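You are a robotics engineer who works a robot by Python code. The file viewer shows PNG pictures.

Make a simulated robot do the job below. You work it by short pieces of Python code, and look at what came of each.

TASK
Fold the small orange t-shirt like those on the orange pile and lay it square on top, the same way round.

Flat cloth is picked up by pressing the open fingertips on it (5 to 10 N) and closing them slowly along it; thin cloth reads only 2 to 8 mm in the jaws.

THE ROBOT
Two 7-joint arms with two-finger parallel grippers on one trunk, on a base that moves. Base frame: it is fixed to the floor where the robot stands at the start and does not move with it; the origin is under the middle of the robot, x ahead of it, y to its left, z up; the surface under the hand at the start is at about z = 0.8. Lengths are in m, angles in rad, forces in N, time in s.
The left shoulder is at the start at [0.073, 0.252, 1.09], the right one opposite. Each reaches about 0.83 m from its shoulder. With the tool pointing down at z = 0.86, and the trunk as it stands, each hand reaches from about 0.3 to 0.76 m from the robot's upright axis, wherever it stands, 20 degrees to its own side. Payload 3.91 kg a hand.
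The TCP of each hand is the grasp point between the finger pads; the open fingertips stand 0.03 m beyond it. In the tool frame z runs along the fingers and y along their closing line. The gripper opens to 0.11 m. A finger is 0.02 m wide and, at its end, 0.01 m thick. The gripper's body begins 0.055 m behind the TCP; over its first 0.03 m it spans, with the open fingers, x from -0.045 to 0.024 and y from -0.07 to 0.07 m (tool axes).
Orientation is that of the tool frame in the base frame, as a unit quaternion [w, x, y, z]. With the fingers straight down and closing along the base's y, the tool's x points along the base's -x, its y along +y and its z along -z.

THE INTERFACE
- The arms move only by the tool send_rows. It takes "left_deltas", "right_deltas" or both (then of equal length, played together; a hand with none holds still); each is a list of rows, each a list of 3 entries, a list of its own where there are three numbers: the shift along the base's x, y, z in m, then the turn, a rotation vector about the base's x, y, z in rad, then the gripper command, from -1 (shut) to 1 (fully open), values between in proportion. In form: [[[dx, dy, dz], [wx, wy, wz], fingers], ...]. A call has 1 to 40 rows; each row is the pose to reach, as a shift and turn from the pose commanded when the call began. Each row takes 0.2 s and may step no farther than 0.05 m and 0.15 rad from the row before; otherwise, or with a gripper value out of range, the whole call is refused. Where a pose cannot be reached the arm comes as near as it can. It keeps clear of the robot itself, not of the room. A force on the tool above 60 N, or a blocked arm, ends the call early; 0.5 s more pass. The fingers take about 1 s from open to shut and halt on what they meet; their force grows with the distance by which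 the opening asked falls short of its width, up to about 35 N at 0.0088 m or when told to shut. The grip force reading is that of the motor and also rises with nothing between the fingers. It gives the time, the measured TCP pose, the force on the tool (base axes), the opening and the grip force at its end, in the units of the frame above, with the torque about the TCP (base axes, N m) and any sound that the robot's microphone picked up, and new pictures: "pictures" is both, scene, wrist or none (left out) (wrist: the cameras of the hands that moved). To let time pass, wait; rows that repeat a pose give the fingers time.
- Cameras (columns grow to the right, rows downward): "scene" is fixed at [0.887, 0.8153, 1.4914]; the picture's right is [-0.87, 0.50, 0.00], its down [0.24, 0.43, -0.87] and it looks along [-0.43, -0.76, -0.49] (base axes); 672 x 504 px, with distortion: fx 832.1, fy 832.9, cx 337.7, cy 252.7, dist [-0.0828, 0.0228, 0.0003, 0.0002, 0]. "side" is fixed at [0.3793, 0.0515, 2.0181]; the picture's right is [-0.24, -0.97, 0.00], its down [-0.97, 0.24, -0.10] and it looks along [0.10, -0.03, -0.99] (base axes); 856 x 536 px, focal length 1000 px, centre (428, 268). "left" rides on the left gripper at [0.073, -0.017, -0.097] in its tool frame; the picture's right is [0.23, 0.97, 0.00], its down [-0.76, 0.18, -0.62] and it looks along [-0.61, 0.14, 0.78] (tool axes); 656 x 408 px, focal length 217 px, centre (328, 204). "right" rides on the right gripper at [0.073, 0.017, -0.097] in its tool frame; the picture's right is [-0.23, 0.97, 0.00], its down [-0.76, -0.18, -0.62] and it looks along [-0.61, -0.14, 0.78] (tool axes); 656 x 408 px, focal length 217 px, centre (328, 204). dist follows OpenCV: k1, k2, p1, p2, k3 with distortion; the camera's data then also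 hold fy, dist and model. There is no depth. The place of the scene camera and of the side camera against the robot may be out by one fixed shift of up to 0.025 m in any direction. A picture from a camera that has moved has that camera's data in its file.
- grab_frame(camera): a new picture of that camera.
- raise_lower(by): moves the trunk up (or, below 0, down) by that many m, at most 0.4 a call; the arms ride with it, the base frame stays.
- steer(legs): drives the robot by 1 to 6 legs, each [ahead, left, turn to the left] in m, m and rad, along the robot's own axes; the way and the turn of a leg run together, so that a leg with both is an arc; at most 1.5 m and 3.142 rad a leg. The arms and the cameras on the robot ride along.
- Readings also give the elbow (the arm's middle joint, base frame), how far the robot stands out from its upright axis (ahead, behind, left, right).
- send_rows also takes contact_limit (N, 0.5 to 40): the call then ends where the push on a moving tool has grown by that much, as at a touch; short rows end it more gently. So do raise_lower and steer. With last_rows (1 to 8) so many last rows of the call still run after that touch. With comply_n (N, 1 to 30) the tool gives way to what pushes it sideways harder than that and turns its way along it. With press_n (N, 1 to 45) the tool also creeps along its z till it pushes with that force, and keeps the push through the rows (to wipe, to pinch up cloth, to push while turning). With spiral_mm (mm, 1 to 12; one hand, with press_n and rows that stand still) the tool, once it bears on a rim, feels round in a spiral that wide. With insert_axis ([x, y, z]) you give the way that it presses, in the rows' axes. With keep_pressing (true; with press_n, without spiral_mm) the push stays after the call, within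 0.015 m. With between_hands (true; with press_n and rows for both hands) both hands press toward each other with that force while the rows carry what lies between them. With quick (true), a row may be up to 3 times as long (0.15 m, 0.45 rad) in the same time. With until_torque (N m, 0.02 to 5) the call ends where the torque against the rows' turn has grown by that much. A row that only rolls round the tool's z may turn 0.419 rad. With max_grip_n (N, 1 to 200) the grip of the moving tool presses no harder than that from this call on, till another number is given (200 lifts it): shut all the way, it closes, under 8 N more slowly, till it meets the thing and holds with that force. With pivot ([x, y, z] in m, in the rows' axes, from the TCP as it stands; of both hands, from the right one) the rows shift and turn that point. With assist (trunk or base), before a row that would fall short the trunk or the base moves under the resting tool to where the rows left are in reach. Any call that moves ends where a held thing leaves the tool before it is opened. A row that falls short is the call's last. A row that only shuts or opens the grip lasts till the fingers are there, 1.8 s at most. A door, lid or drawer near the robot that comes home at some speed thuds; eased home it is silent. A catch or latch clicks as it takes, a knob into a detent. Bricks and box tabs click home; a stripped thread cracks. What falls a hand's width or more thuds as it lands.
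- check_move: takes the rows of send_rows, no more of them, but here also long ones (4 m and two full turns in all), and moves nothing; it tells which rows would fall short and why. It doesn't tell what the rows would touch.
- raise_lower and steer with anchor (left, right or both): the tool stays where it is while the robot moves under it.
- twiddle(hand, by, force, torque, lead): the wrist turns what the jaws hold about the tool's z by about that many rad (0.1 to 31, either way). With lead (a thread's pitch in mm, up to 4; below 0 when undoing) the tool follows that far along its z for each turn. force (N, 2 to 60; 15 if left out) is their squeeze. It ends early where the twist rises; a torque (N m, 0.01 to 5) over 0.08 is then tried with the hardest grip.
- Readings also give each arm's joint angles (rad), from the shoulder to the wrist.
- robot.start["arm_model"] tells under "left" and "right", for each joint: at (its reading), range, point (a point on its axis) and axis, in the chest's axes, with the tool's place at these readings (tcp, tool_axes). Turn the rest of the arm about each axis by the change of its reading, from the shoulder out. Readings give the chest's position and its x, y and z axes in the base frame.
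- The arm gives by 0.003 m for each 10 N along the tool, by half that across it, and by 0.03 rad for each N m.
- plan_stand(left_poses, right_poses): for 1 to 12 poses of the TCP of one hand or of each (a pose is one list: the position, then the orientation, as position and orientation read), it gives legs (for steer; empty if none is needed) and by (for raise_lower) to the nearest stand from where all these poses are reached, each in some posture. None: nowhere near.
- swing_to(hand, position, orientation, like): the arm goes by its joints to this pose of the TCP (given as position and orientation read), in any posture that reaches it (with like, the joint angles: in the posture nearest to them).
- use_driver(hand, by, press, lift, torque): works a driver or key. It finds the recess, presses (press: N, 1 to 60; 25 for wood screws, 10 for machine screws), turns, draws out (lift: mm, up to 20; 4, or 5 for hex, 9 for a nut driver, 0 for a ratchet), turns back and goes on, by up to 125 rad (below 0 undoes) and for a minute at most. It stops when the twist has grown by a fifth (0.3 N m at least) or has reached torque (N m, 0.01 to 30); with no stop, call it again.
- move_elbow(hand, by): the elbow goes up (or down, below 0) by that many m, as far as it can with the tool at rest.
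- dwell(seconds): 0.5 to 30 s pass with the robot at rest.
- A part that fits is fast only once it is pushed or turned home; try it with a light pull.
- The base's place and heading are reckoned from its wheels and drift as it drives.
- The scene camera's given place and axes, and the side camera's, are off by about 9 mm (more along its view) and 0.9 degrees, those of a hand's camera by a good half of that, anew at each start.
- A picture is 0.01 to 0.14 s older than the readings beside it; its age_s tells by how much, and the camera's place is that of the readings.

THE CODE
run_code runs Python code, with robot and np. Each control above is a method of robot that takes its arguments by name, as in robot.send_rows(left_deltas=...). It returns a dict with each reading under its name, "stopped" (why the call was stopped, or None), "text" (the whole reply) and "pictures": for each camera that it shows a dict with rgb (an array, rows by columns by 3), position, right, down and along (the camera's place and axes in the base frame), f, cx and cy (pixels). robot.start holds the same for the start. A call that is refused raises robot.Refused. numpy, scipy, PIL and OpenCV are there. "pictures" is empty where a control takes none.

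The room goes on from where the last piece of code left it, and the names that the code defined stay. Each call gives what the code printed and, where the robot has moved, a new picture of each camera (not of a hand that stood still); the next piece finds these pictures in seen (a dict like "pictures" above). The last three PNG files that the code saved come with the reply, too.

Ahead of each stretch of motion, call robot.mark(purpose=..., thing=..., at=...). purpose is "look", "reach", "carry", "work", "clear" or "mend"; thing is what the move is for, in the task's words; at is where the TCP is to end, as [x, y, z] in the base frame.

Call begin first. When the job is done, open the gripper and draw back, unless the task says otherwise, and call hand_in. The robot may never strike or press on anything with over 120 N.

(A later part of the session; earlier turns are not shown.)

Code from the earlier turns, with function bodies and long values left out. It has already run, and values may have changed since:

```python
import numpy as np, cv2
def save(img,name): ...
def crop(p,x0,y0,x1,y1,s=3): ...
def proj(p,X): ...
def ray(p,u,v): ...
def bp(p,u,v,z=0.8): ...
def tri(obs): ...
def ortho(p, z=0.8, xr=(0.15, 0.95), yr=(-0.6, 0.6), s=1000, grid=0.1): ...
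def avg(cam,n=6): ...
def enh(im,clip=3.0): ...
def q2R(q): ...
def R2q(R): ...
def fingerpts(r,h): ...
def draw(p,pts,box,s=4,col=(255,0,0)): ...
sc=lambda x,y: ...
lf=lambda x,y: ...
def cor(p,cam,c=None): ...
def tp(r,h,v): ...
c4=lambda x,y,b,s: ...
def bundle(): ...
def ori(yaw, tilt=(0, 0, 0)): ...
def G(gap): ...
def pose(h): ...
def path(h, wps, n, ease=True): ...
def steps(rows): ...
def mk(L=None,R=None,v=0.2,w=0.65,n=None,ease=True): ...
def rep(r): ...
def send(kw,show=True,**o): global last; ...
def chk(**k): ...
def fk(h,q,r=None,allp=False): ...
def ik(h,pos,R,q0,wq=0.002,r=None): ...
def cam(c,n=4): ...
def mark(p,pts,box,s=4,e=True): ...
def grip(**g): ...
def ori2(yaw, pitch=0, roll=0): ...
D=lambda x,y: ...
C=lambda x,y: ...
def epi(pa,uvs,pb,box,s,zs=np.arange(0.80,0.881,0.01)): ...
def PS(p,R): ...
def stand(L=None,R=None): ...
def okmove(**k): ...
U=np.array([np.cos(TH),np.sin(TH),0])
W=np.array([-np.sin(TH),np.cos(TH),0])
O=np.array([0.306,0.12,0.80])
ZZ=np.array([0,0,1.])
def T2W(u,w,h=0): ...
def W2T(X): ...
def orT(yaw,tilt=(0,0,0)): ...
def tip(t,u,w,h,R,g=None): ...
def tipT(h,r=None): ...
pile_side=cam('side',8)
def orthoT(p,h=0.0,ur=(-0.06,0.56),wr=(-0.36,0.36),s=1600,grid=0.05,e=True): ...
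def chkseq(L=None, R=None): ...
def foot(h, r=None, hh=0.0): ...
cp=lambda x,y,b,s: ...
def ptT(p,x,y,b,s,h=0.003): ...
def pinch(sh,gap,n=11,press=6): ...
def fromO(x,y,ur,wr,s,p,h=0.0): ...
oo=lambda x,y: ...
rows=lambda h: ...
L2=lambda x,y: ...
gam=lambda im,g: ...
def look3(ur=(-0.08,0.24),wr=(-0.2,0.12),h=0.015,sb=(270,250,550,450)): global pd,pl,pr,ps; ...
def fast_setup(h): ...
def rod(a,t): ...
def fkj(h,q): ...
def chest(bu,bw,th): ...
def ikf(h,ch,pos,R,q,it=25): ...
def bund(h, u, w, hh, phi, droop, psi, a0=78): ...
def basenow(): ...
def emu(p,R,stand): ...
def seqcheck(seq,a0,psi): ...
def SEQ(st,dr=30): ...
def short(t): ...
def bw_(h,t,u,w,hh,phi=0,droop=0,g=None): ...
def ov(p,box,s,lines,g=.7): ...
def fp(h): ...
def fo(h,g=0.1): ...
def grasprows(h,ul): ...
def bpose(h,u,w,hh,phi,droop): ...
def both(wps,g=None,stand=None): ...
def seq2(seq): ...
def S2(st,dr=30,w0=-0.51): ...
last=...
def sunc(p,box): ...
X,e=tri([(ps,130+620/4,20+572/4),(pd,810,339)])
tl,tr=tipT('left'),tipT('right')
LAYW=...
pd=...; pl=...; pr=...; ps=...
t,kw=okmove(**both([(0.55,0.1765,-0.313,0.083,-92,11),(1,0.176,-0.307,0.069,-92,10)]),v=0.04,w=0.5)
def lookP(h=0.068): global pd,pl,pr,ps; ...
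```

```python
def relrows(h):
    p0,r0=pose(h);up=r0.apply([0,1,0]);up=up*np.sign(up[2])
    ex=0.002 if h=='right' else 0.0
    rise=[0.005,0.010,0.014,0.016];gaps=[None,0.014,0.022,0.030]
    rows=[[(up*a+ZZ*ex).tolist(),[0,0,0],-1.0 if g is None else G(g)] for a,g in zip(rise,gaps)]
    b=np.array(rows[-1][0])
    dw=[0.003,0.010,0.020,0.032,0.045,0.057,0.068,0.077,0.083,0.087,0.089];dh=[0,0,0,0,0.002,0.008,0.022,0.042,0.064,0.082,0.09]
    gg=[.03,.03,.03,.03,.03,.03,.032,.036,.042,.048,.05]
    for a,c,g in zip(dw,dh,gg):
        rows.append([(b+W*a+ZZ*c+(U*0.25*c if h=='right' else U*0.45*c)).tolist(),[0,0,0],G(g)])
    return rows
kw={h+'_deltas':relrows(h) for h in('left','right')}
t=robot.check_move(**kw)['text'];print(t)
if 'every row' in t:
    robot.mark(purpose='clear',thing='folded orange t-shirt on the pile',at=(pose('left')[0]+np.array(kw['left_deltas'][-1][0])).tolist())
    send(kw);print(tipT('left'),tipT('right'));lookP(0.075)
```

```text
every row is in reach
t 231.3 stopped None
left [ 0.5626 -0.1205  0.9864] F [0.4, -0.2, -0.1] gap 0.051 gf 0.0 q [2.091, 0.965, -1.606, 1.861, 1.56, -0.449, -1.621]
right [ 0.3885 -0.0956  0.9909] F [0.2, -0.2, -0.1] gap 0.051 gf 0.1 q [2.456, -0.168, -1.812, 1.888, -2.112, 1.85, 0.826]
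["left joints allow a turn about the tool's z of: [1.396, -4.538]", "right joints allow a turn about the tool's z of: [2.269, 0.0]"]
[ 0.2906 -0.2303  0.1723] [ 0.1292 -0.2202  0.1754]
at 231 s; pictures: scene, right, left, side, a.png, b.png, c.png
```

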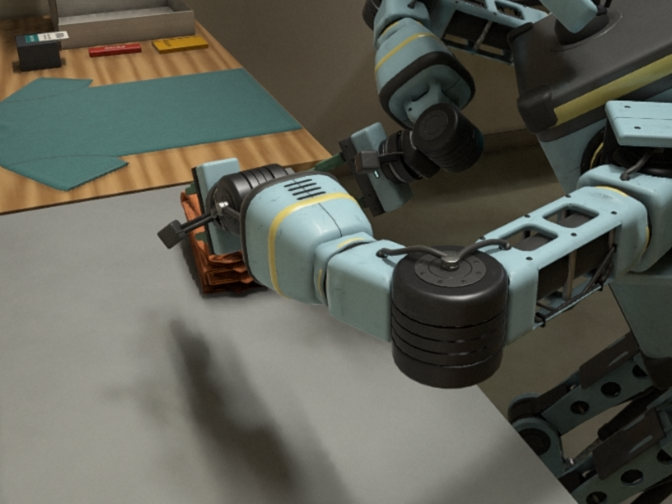

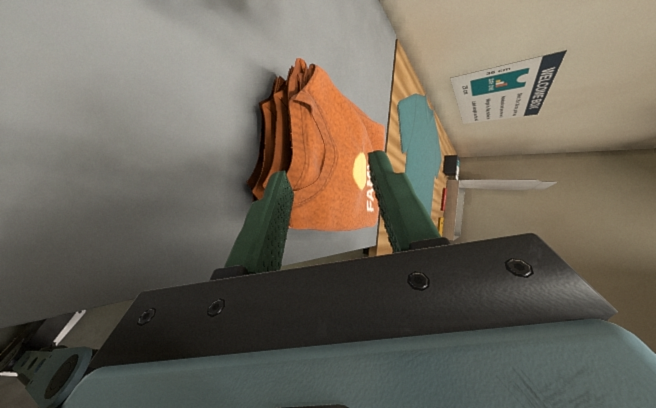

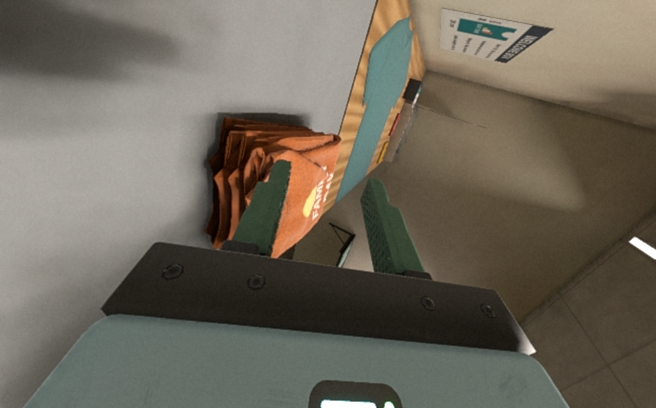

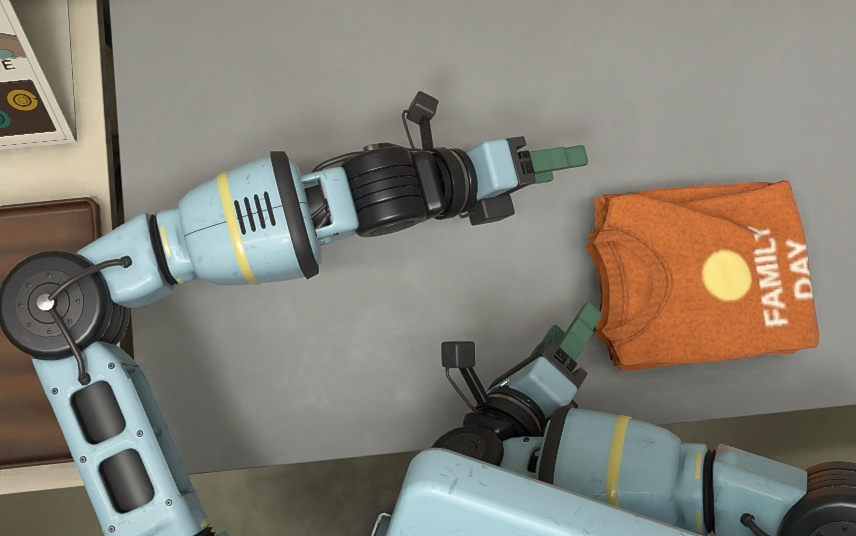

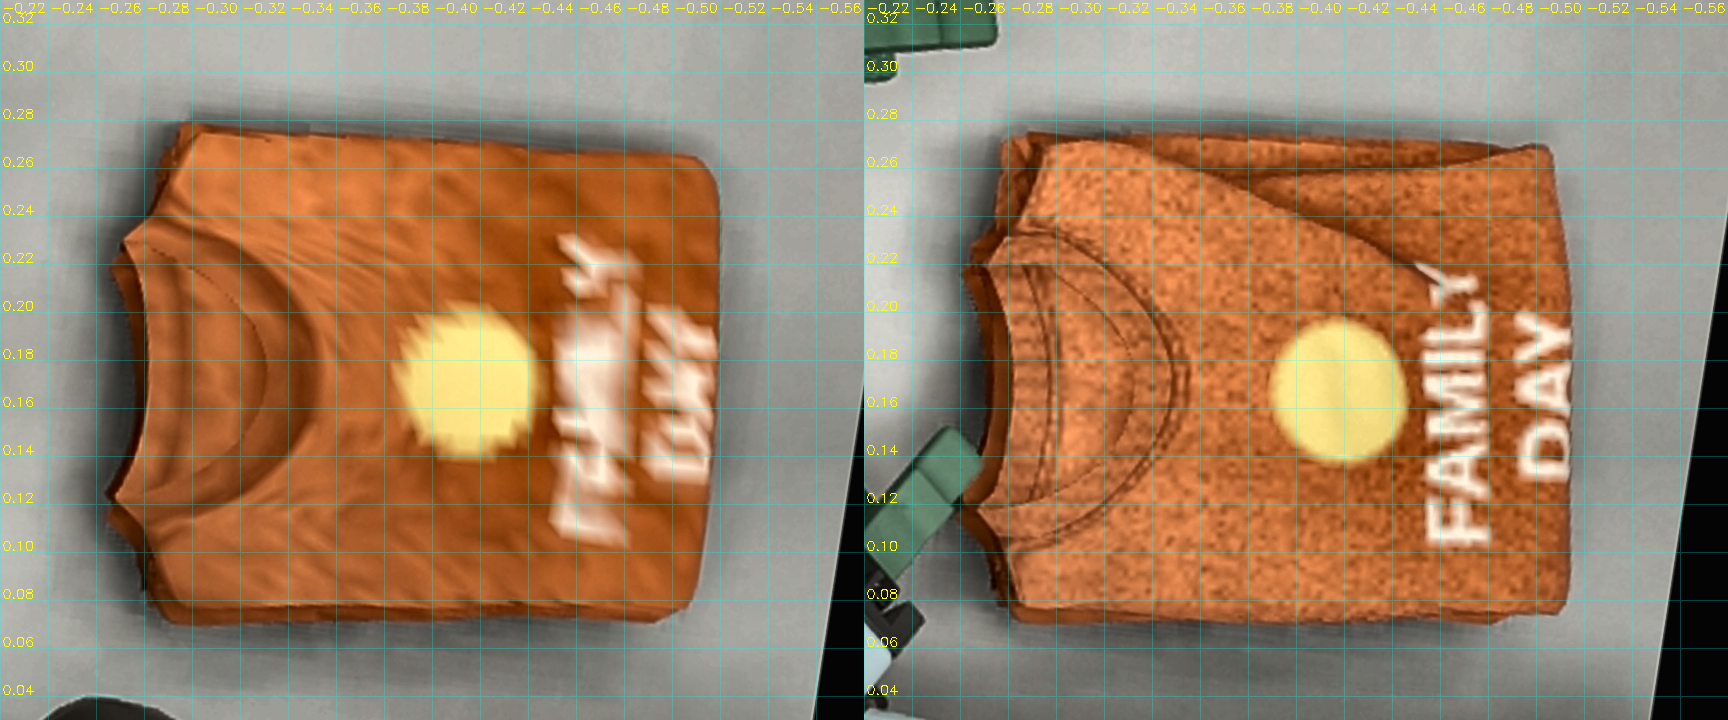

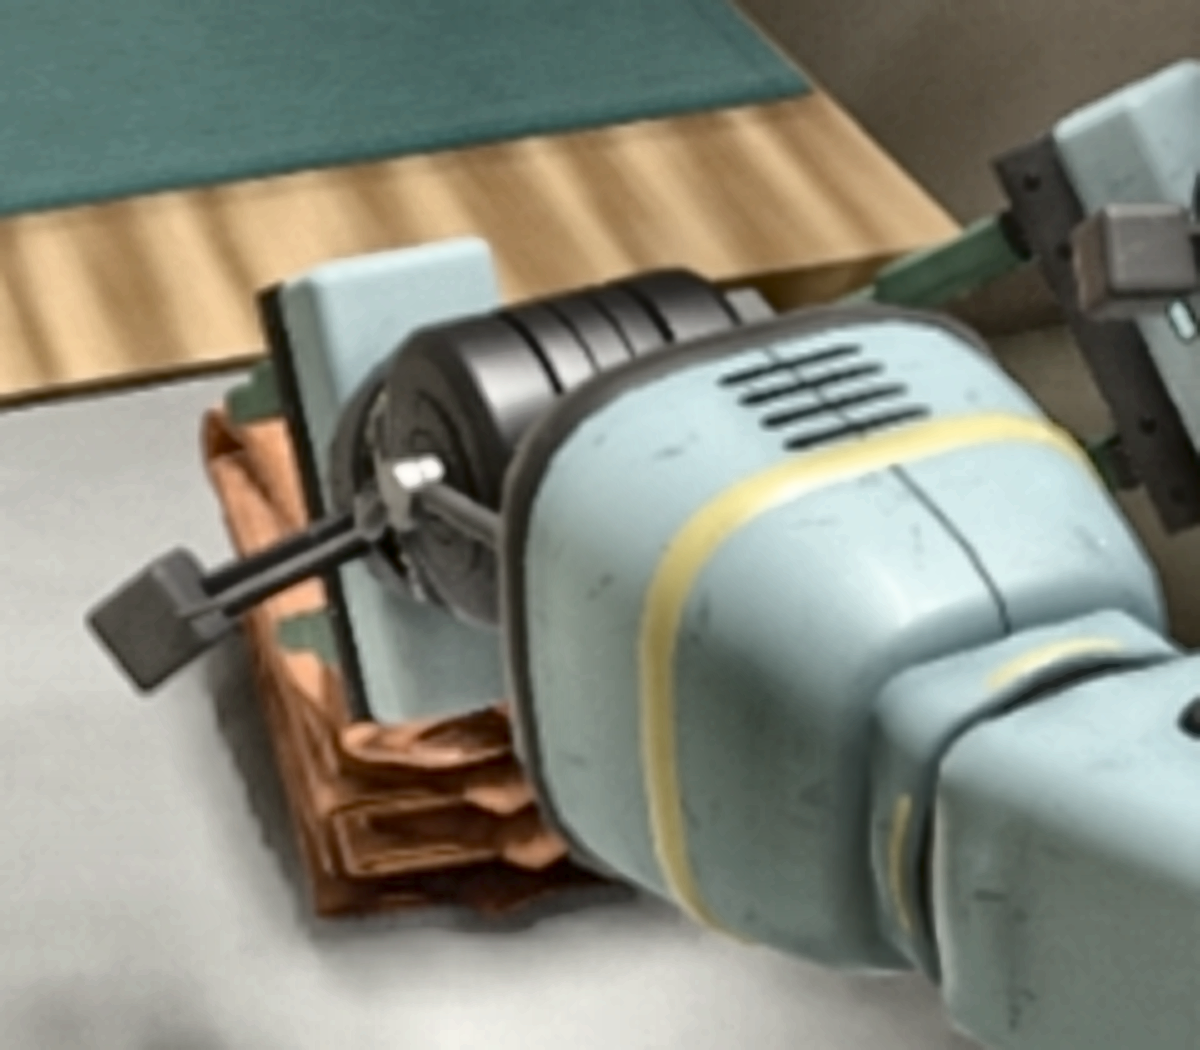

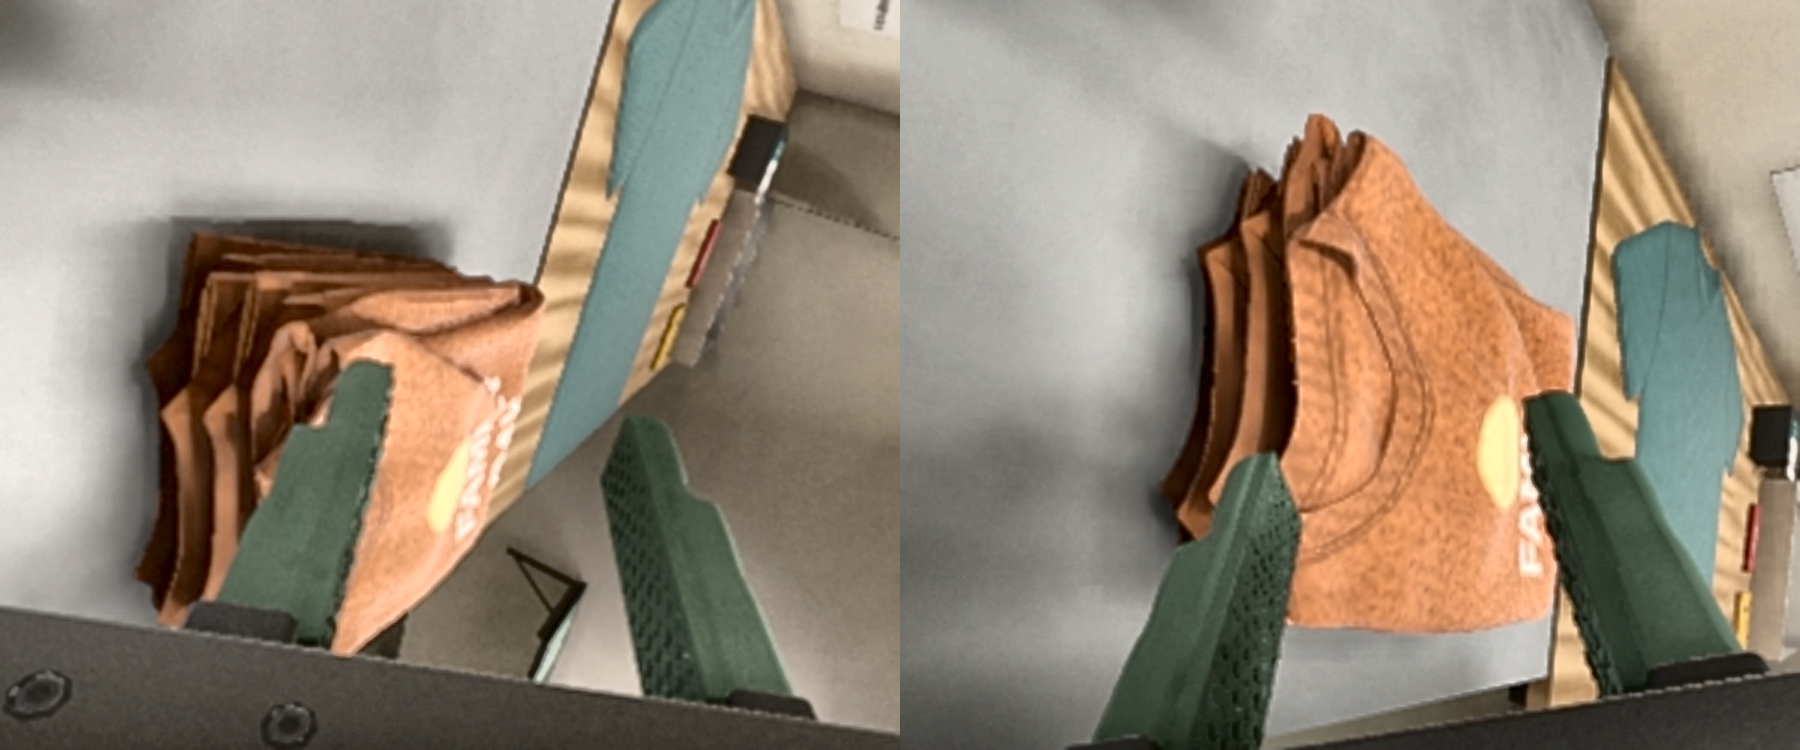

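```python
sd2,_=sunc(pd,(690,240,760,310))
sr2=np.array([160+(1500-900)/3,20+452/3]);sl2=np.array([160+448/3,40+490/3])
def shifted(p,d):
    q=dict(p);q['position']=np.array(p['position'])+d;return q
pr2=shifted(pr,-0.006*W);pl2=shifted(pl,-0.009*W)
for nm,o in(('side+right',[(pd,*sd2),(pr2,*sr2)]),('side+left',[(pd,*sd2),(pl2,*sl2)])):
    X,e=tri(o);print(nm,W2T(X).round(4),e)
def omask(p,h):
    im=cv2.remap(p['rgb'],*[proj(p,O+(0.33-np.arange(600)/2000)[:,None,None]*U+(-0.22-np.arange(720)/2000)[None,:,None]*W+h*ZZ).astype(np.float32)[...,k] for k in(0,1)],cv2.INTER_LINEAR).astype(float)
    m=((im[...,0]>1.25*im[...,2])&(im[...,0]>1.05*im[...,1])&(im[...,0]>70)).astype(np.uint8)
    cs,_=cv2.findContours(m,cv2.RETR_EXTERNAL,cv2.CHAIN_APPROX_NONE);c=max(cs,key=cv2.contourArea);m[:]=0;cv2.drawContours(m,[c],0,1,-1)
    (cx,cy),(a,b),ang=cv2.minAreaRect(c);return m,(round(0.33-cy/2000,4),round(-0.22-cx/2000,4),round(a/2000,3),round(b/2000,3),round(ang,1))
m0,r0_=omask(pile_side,0.05);m1,r1_=omask(pd,0.07);print(r0_,r1_,'IoU',(m0&m1).sum()/(m0|m1).sum())
save(enh(gam(crop(cam('side',8),570,160,840,390,5),.8),2.5),'a.png')
save(np.hstack([enh(gam(crop(cam('left',8),190,90,370,280,5),.7),2),enh(gam(crop(cam('right',8),230,50,410,240,5),.8),2)]),'c.png')
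```

```text
side+right [ 0.1669 -0.4116  0.0944] [array([-0.5, -1.7]), array([-0. ,  1.3])]
side+left [ 0.1627 -0.4111  0.0907] [array([-1.6,  2.4]), array([ 1.2, -1.4])]
(0.1731, -0.3921, 0.257, 0.212, 0.8) (0.1728, -0.3878, 0.208, 0.259, 90.0) IoU 0.9389058063756859
at 231 s; pictures: a.png, c.png
```

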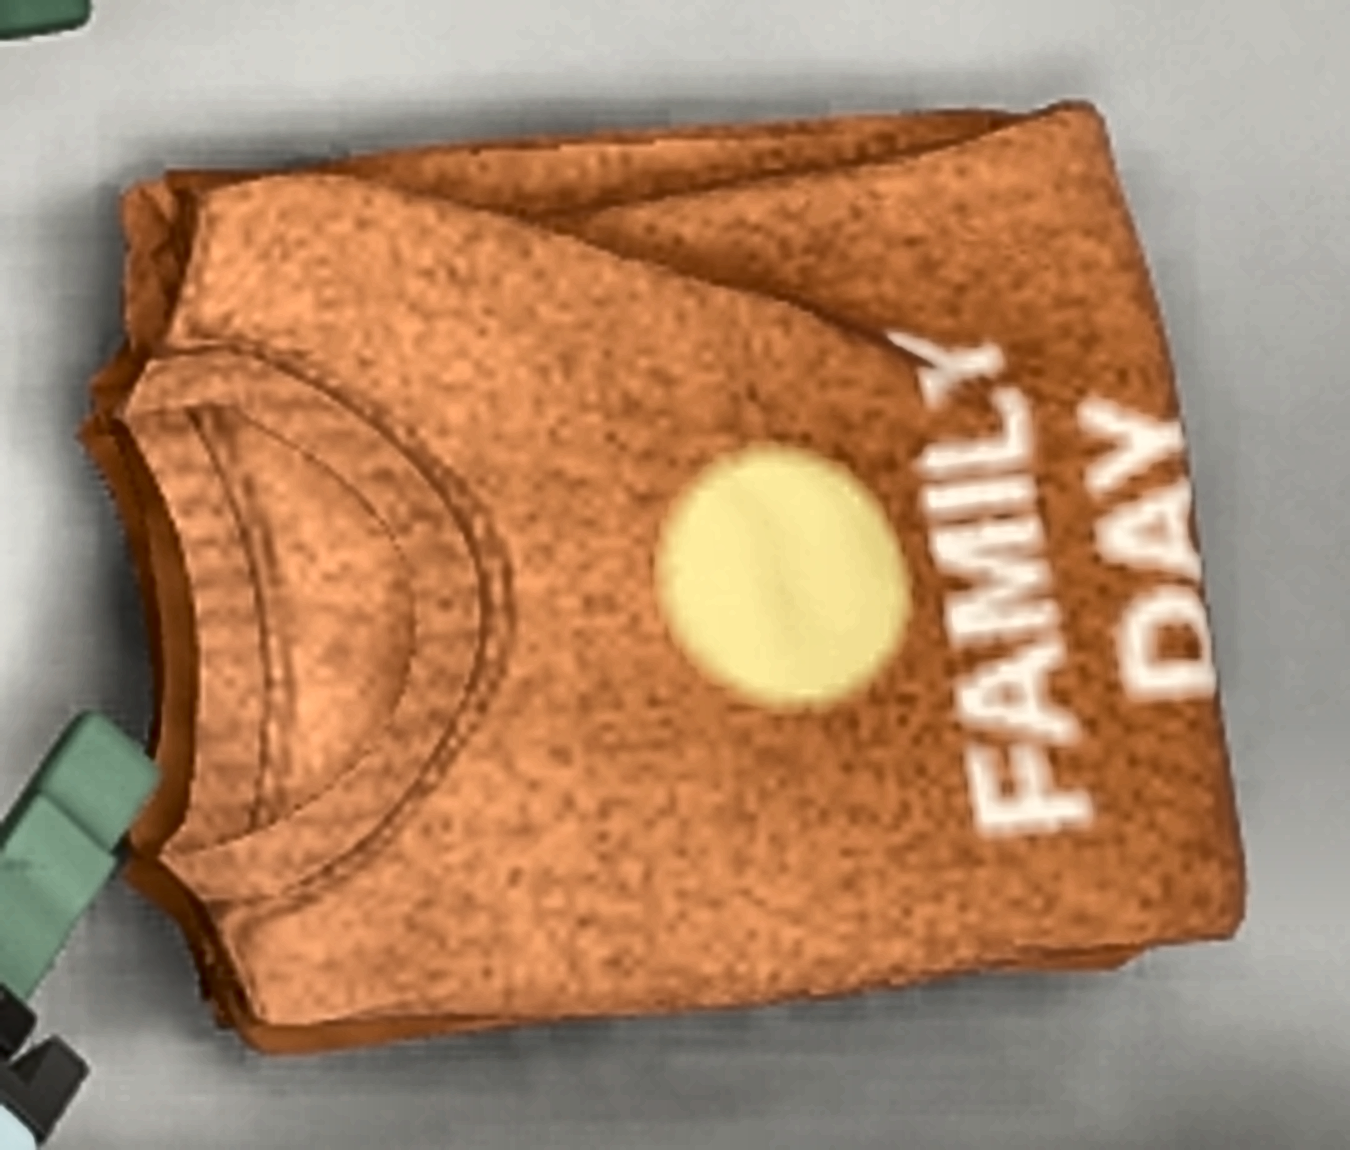

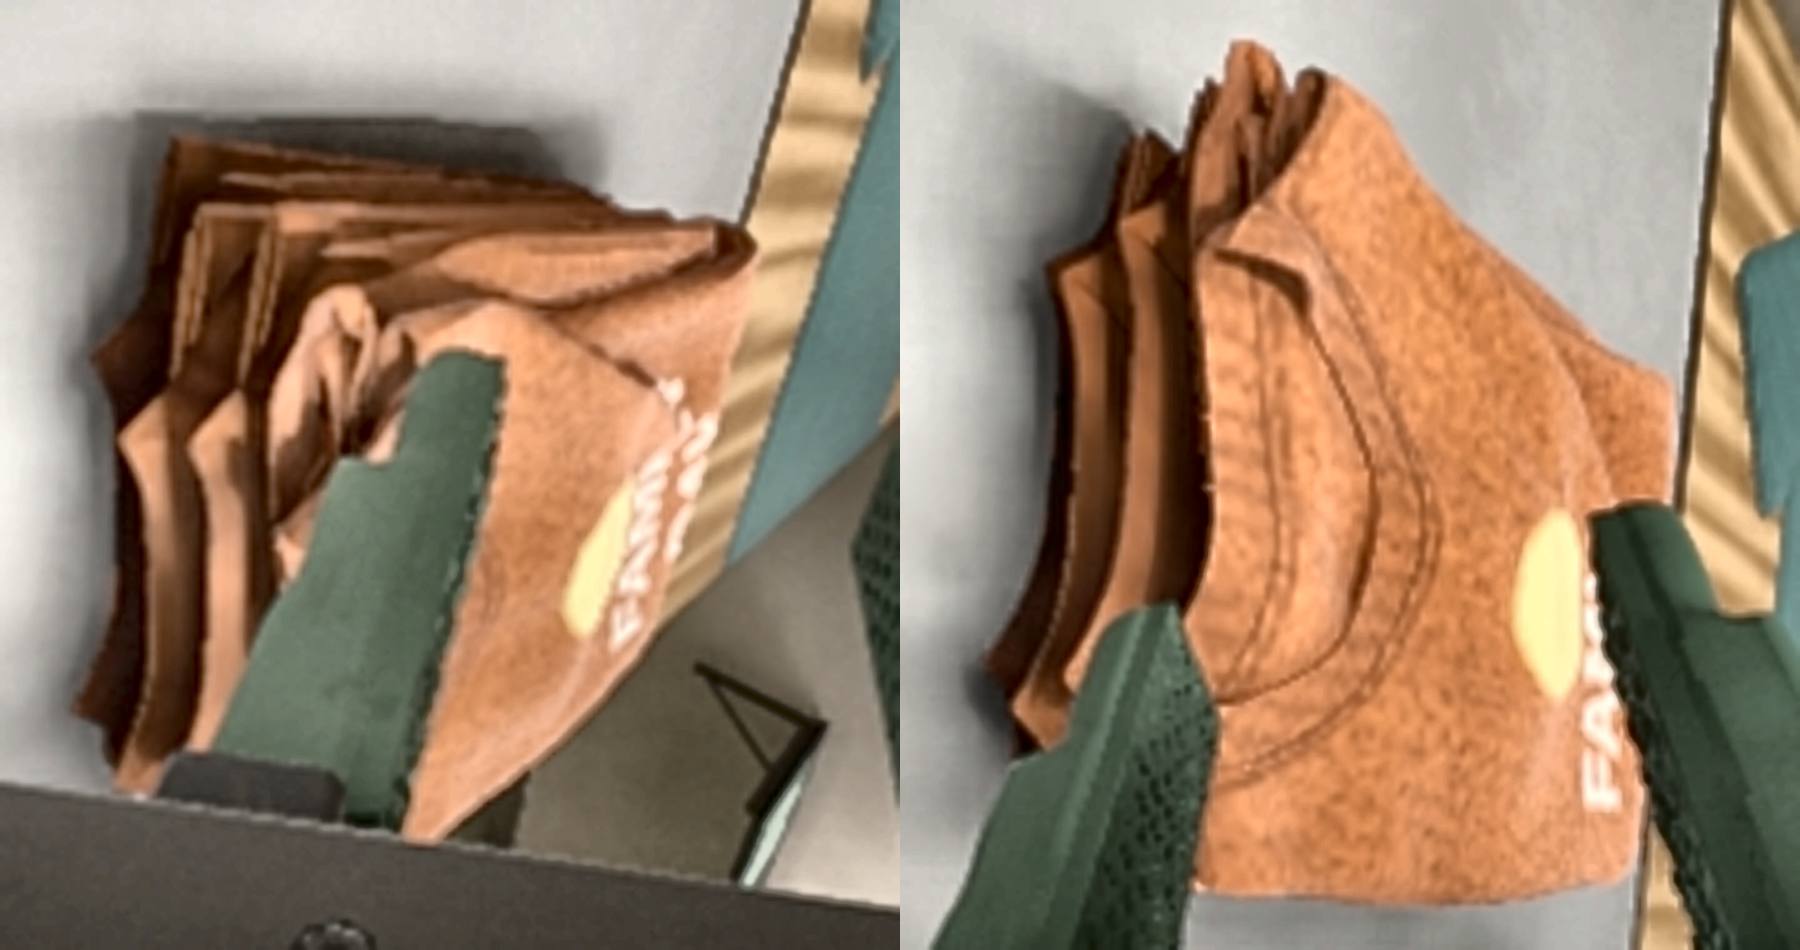

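```python
for h in('left','right'): print(h,W2T(np.array(last[h+'_elbow'])).round(3))
bn,Rn=basenow();d=Rn.apply([-0.18,0,0])
robot.mark(purpose='clear',thing='folded orange t-shirt on the pile',at=(pose('left')[0]+d).tolist())
last=robot.steer(legs=[[-0.18,0.0,0.0]]);rep(last);print(tipT('left'),tipT('right'))
lookP(0.075)
m1,r1_=omask(pd,0.07);print(r0_,r1_,'IoU',(m0&m1).sum()/(m0|m1).sum())
```

```text
left [0.181 0.259 0.288]
right [-0.072 -0.374  0.397]
t 233.9 stopped None
left [ 0.415  -0.0101  0.9871] F [0.3, -0.1, 0.2] gap 0.051 gf 0.1 q [2.096, 0.963, -1.602, 1.861, 1.564, -0.456, -1.618]
right [0.2415 0.0152 0.991 ] F [0.4, 0.1, 0.0] gap 0.051 gf 0.0 q [2.32, -0.141, -1.717, 1.888, -2.238, 1.977, 0.733]
[ 0.1295 -0.1405  0.173 ] [-0.0312 -0.13    0.1755]
(0.1731, -0.3921, 0.257, 0.212, 0.8) (0.1728, -0.3878, 0.208, 0.259, 90.0) IoU 0.9315985747870245
at 234 s; pictures: scene, right, left, side, a.png, b.png, c.png
```

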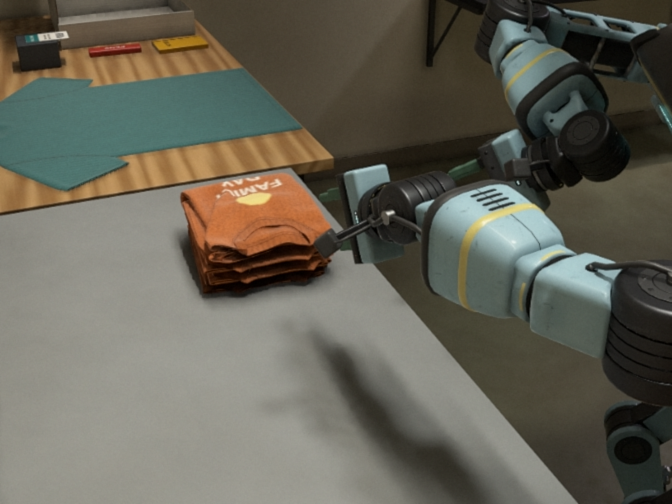

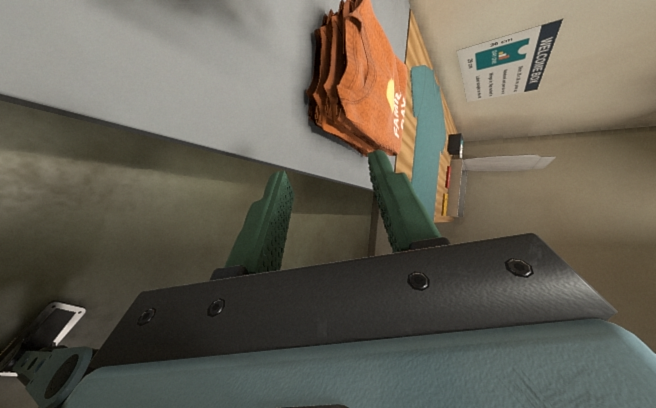

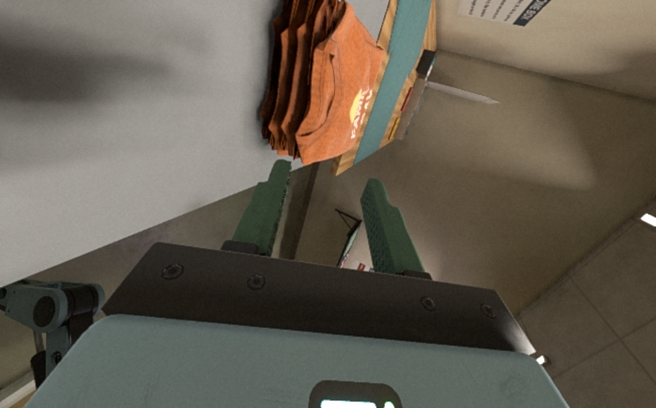

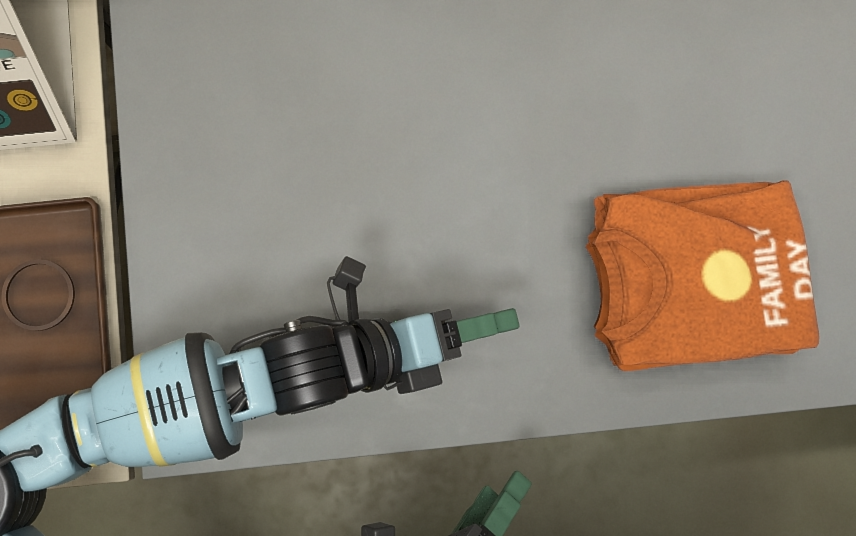

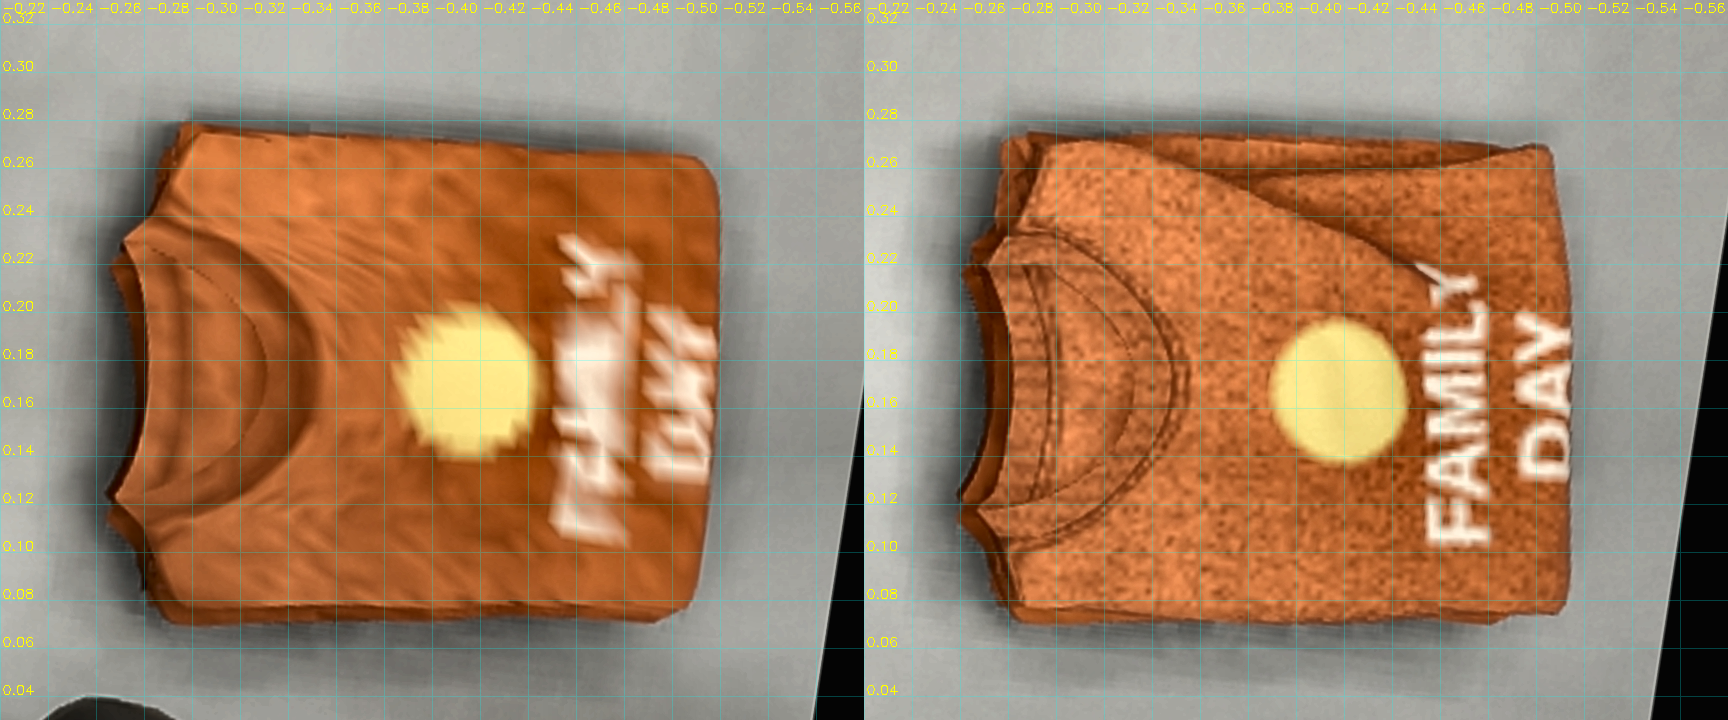

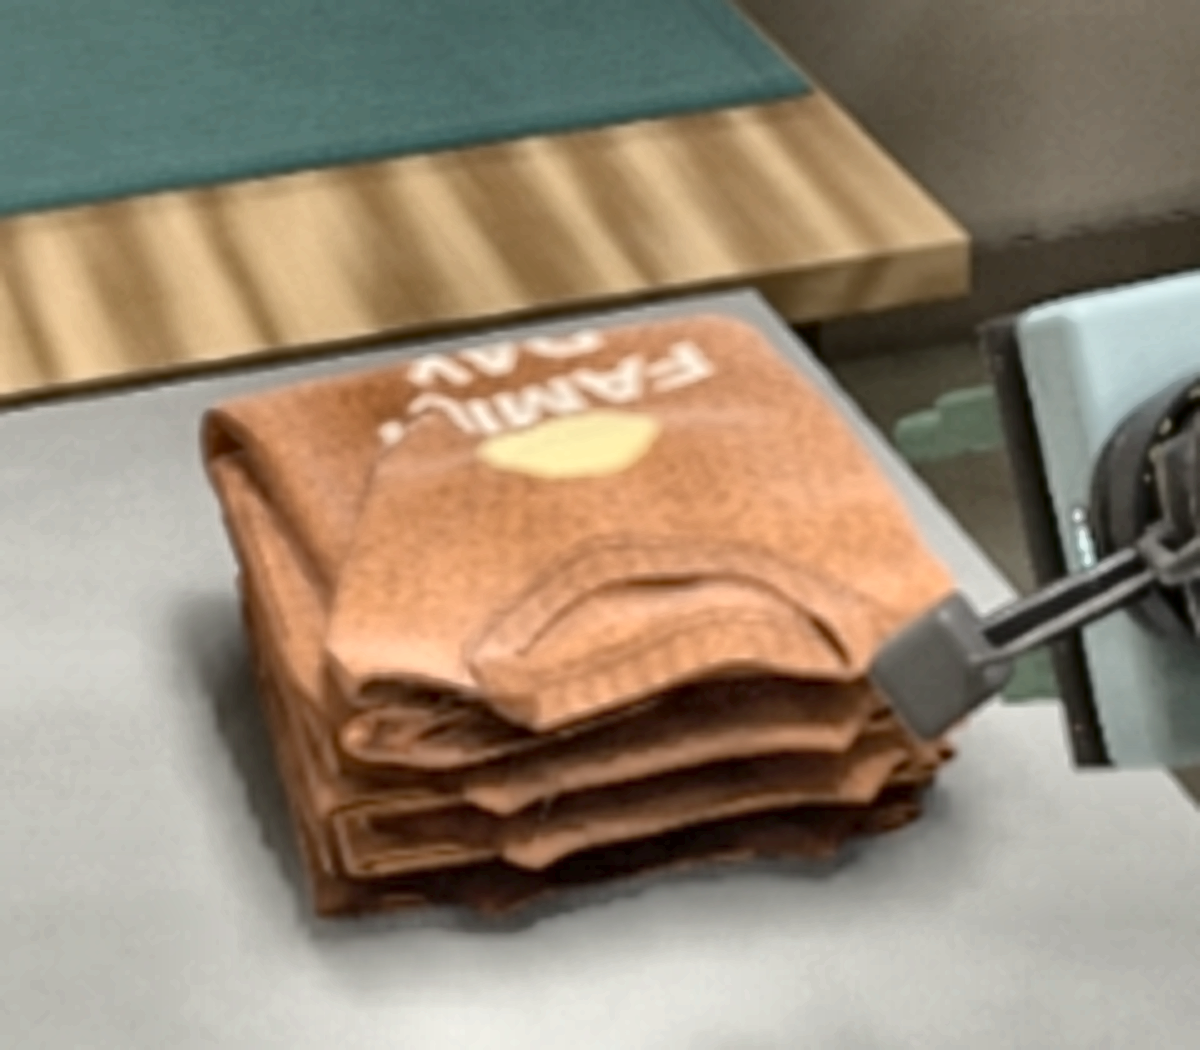

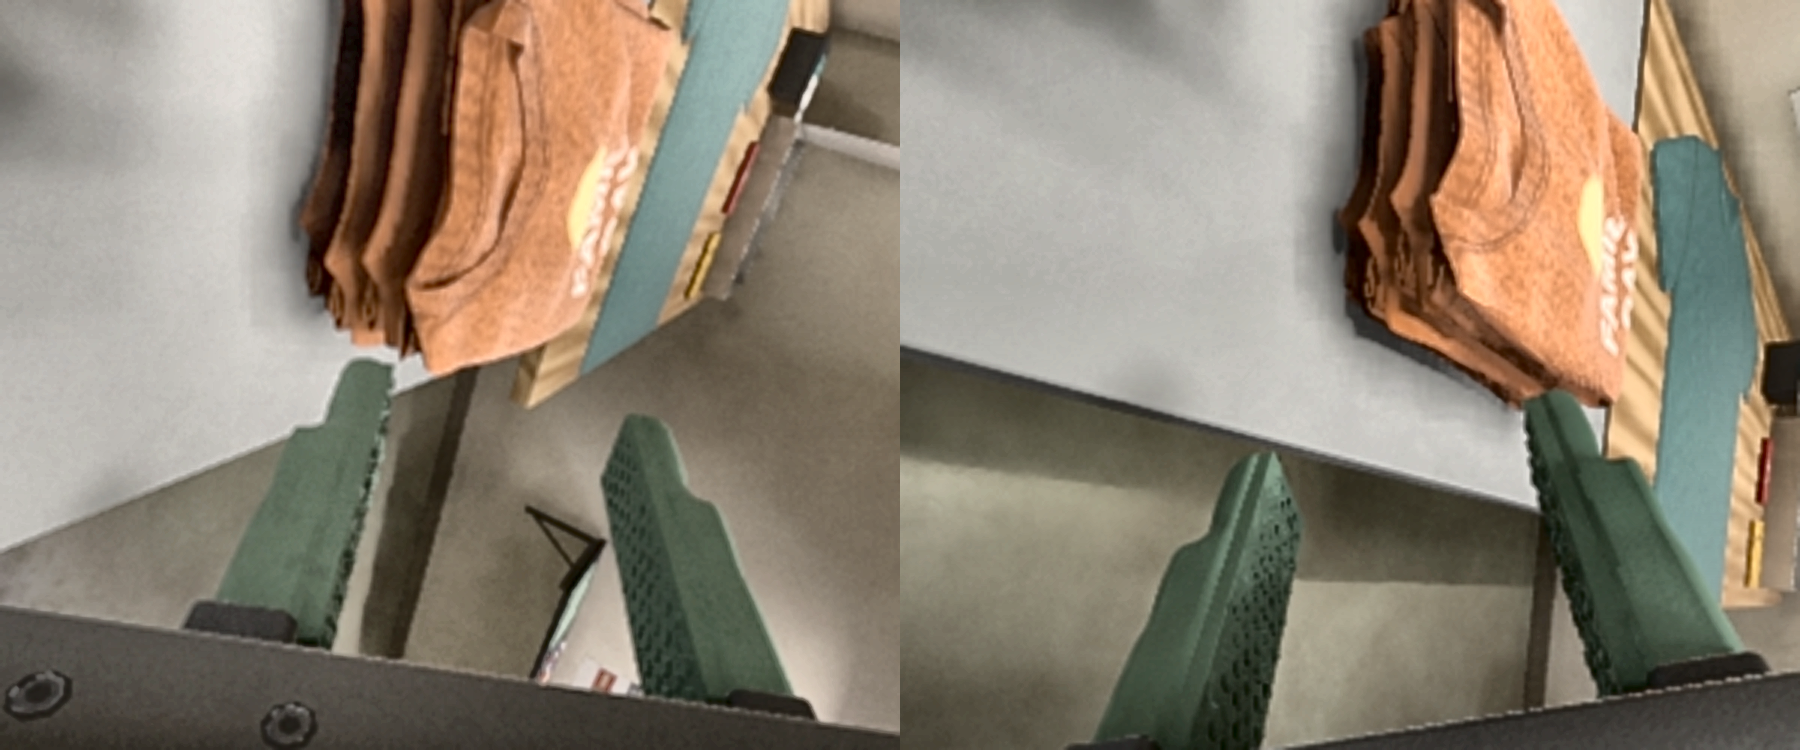

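Request:
hand_in()

```text
Handed in.
```

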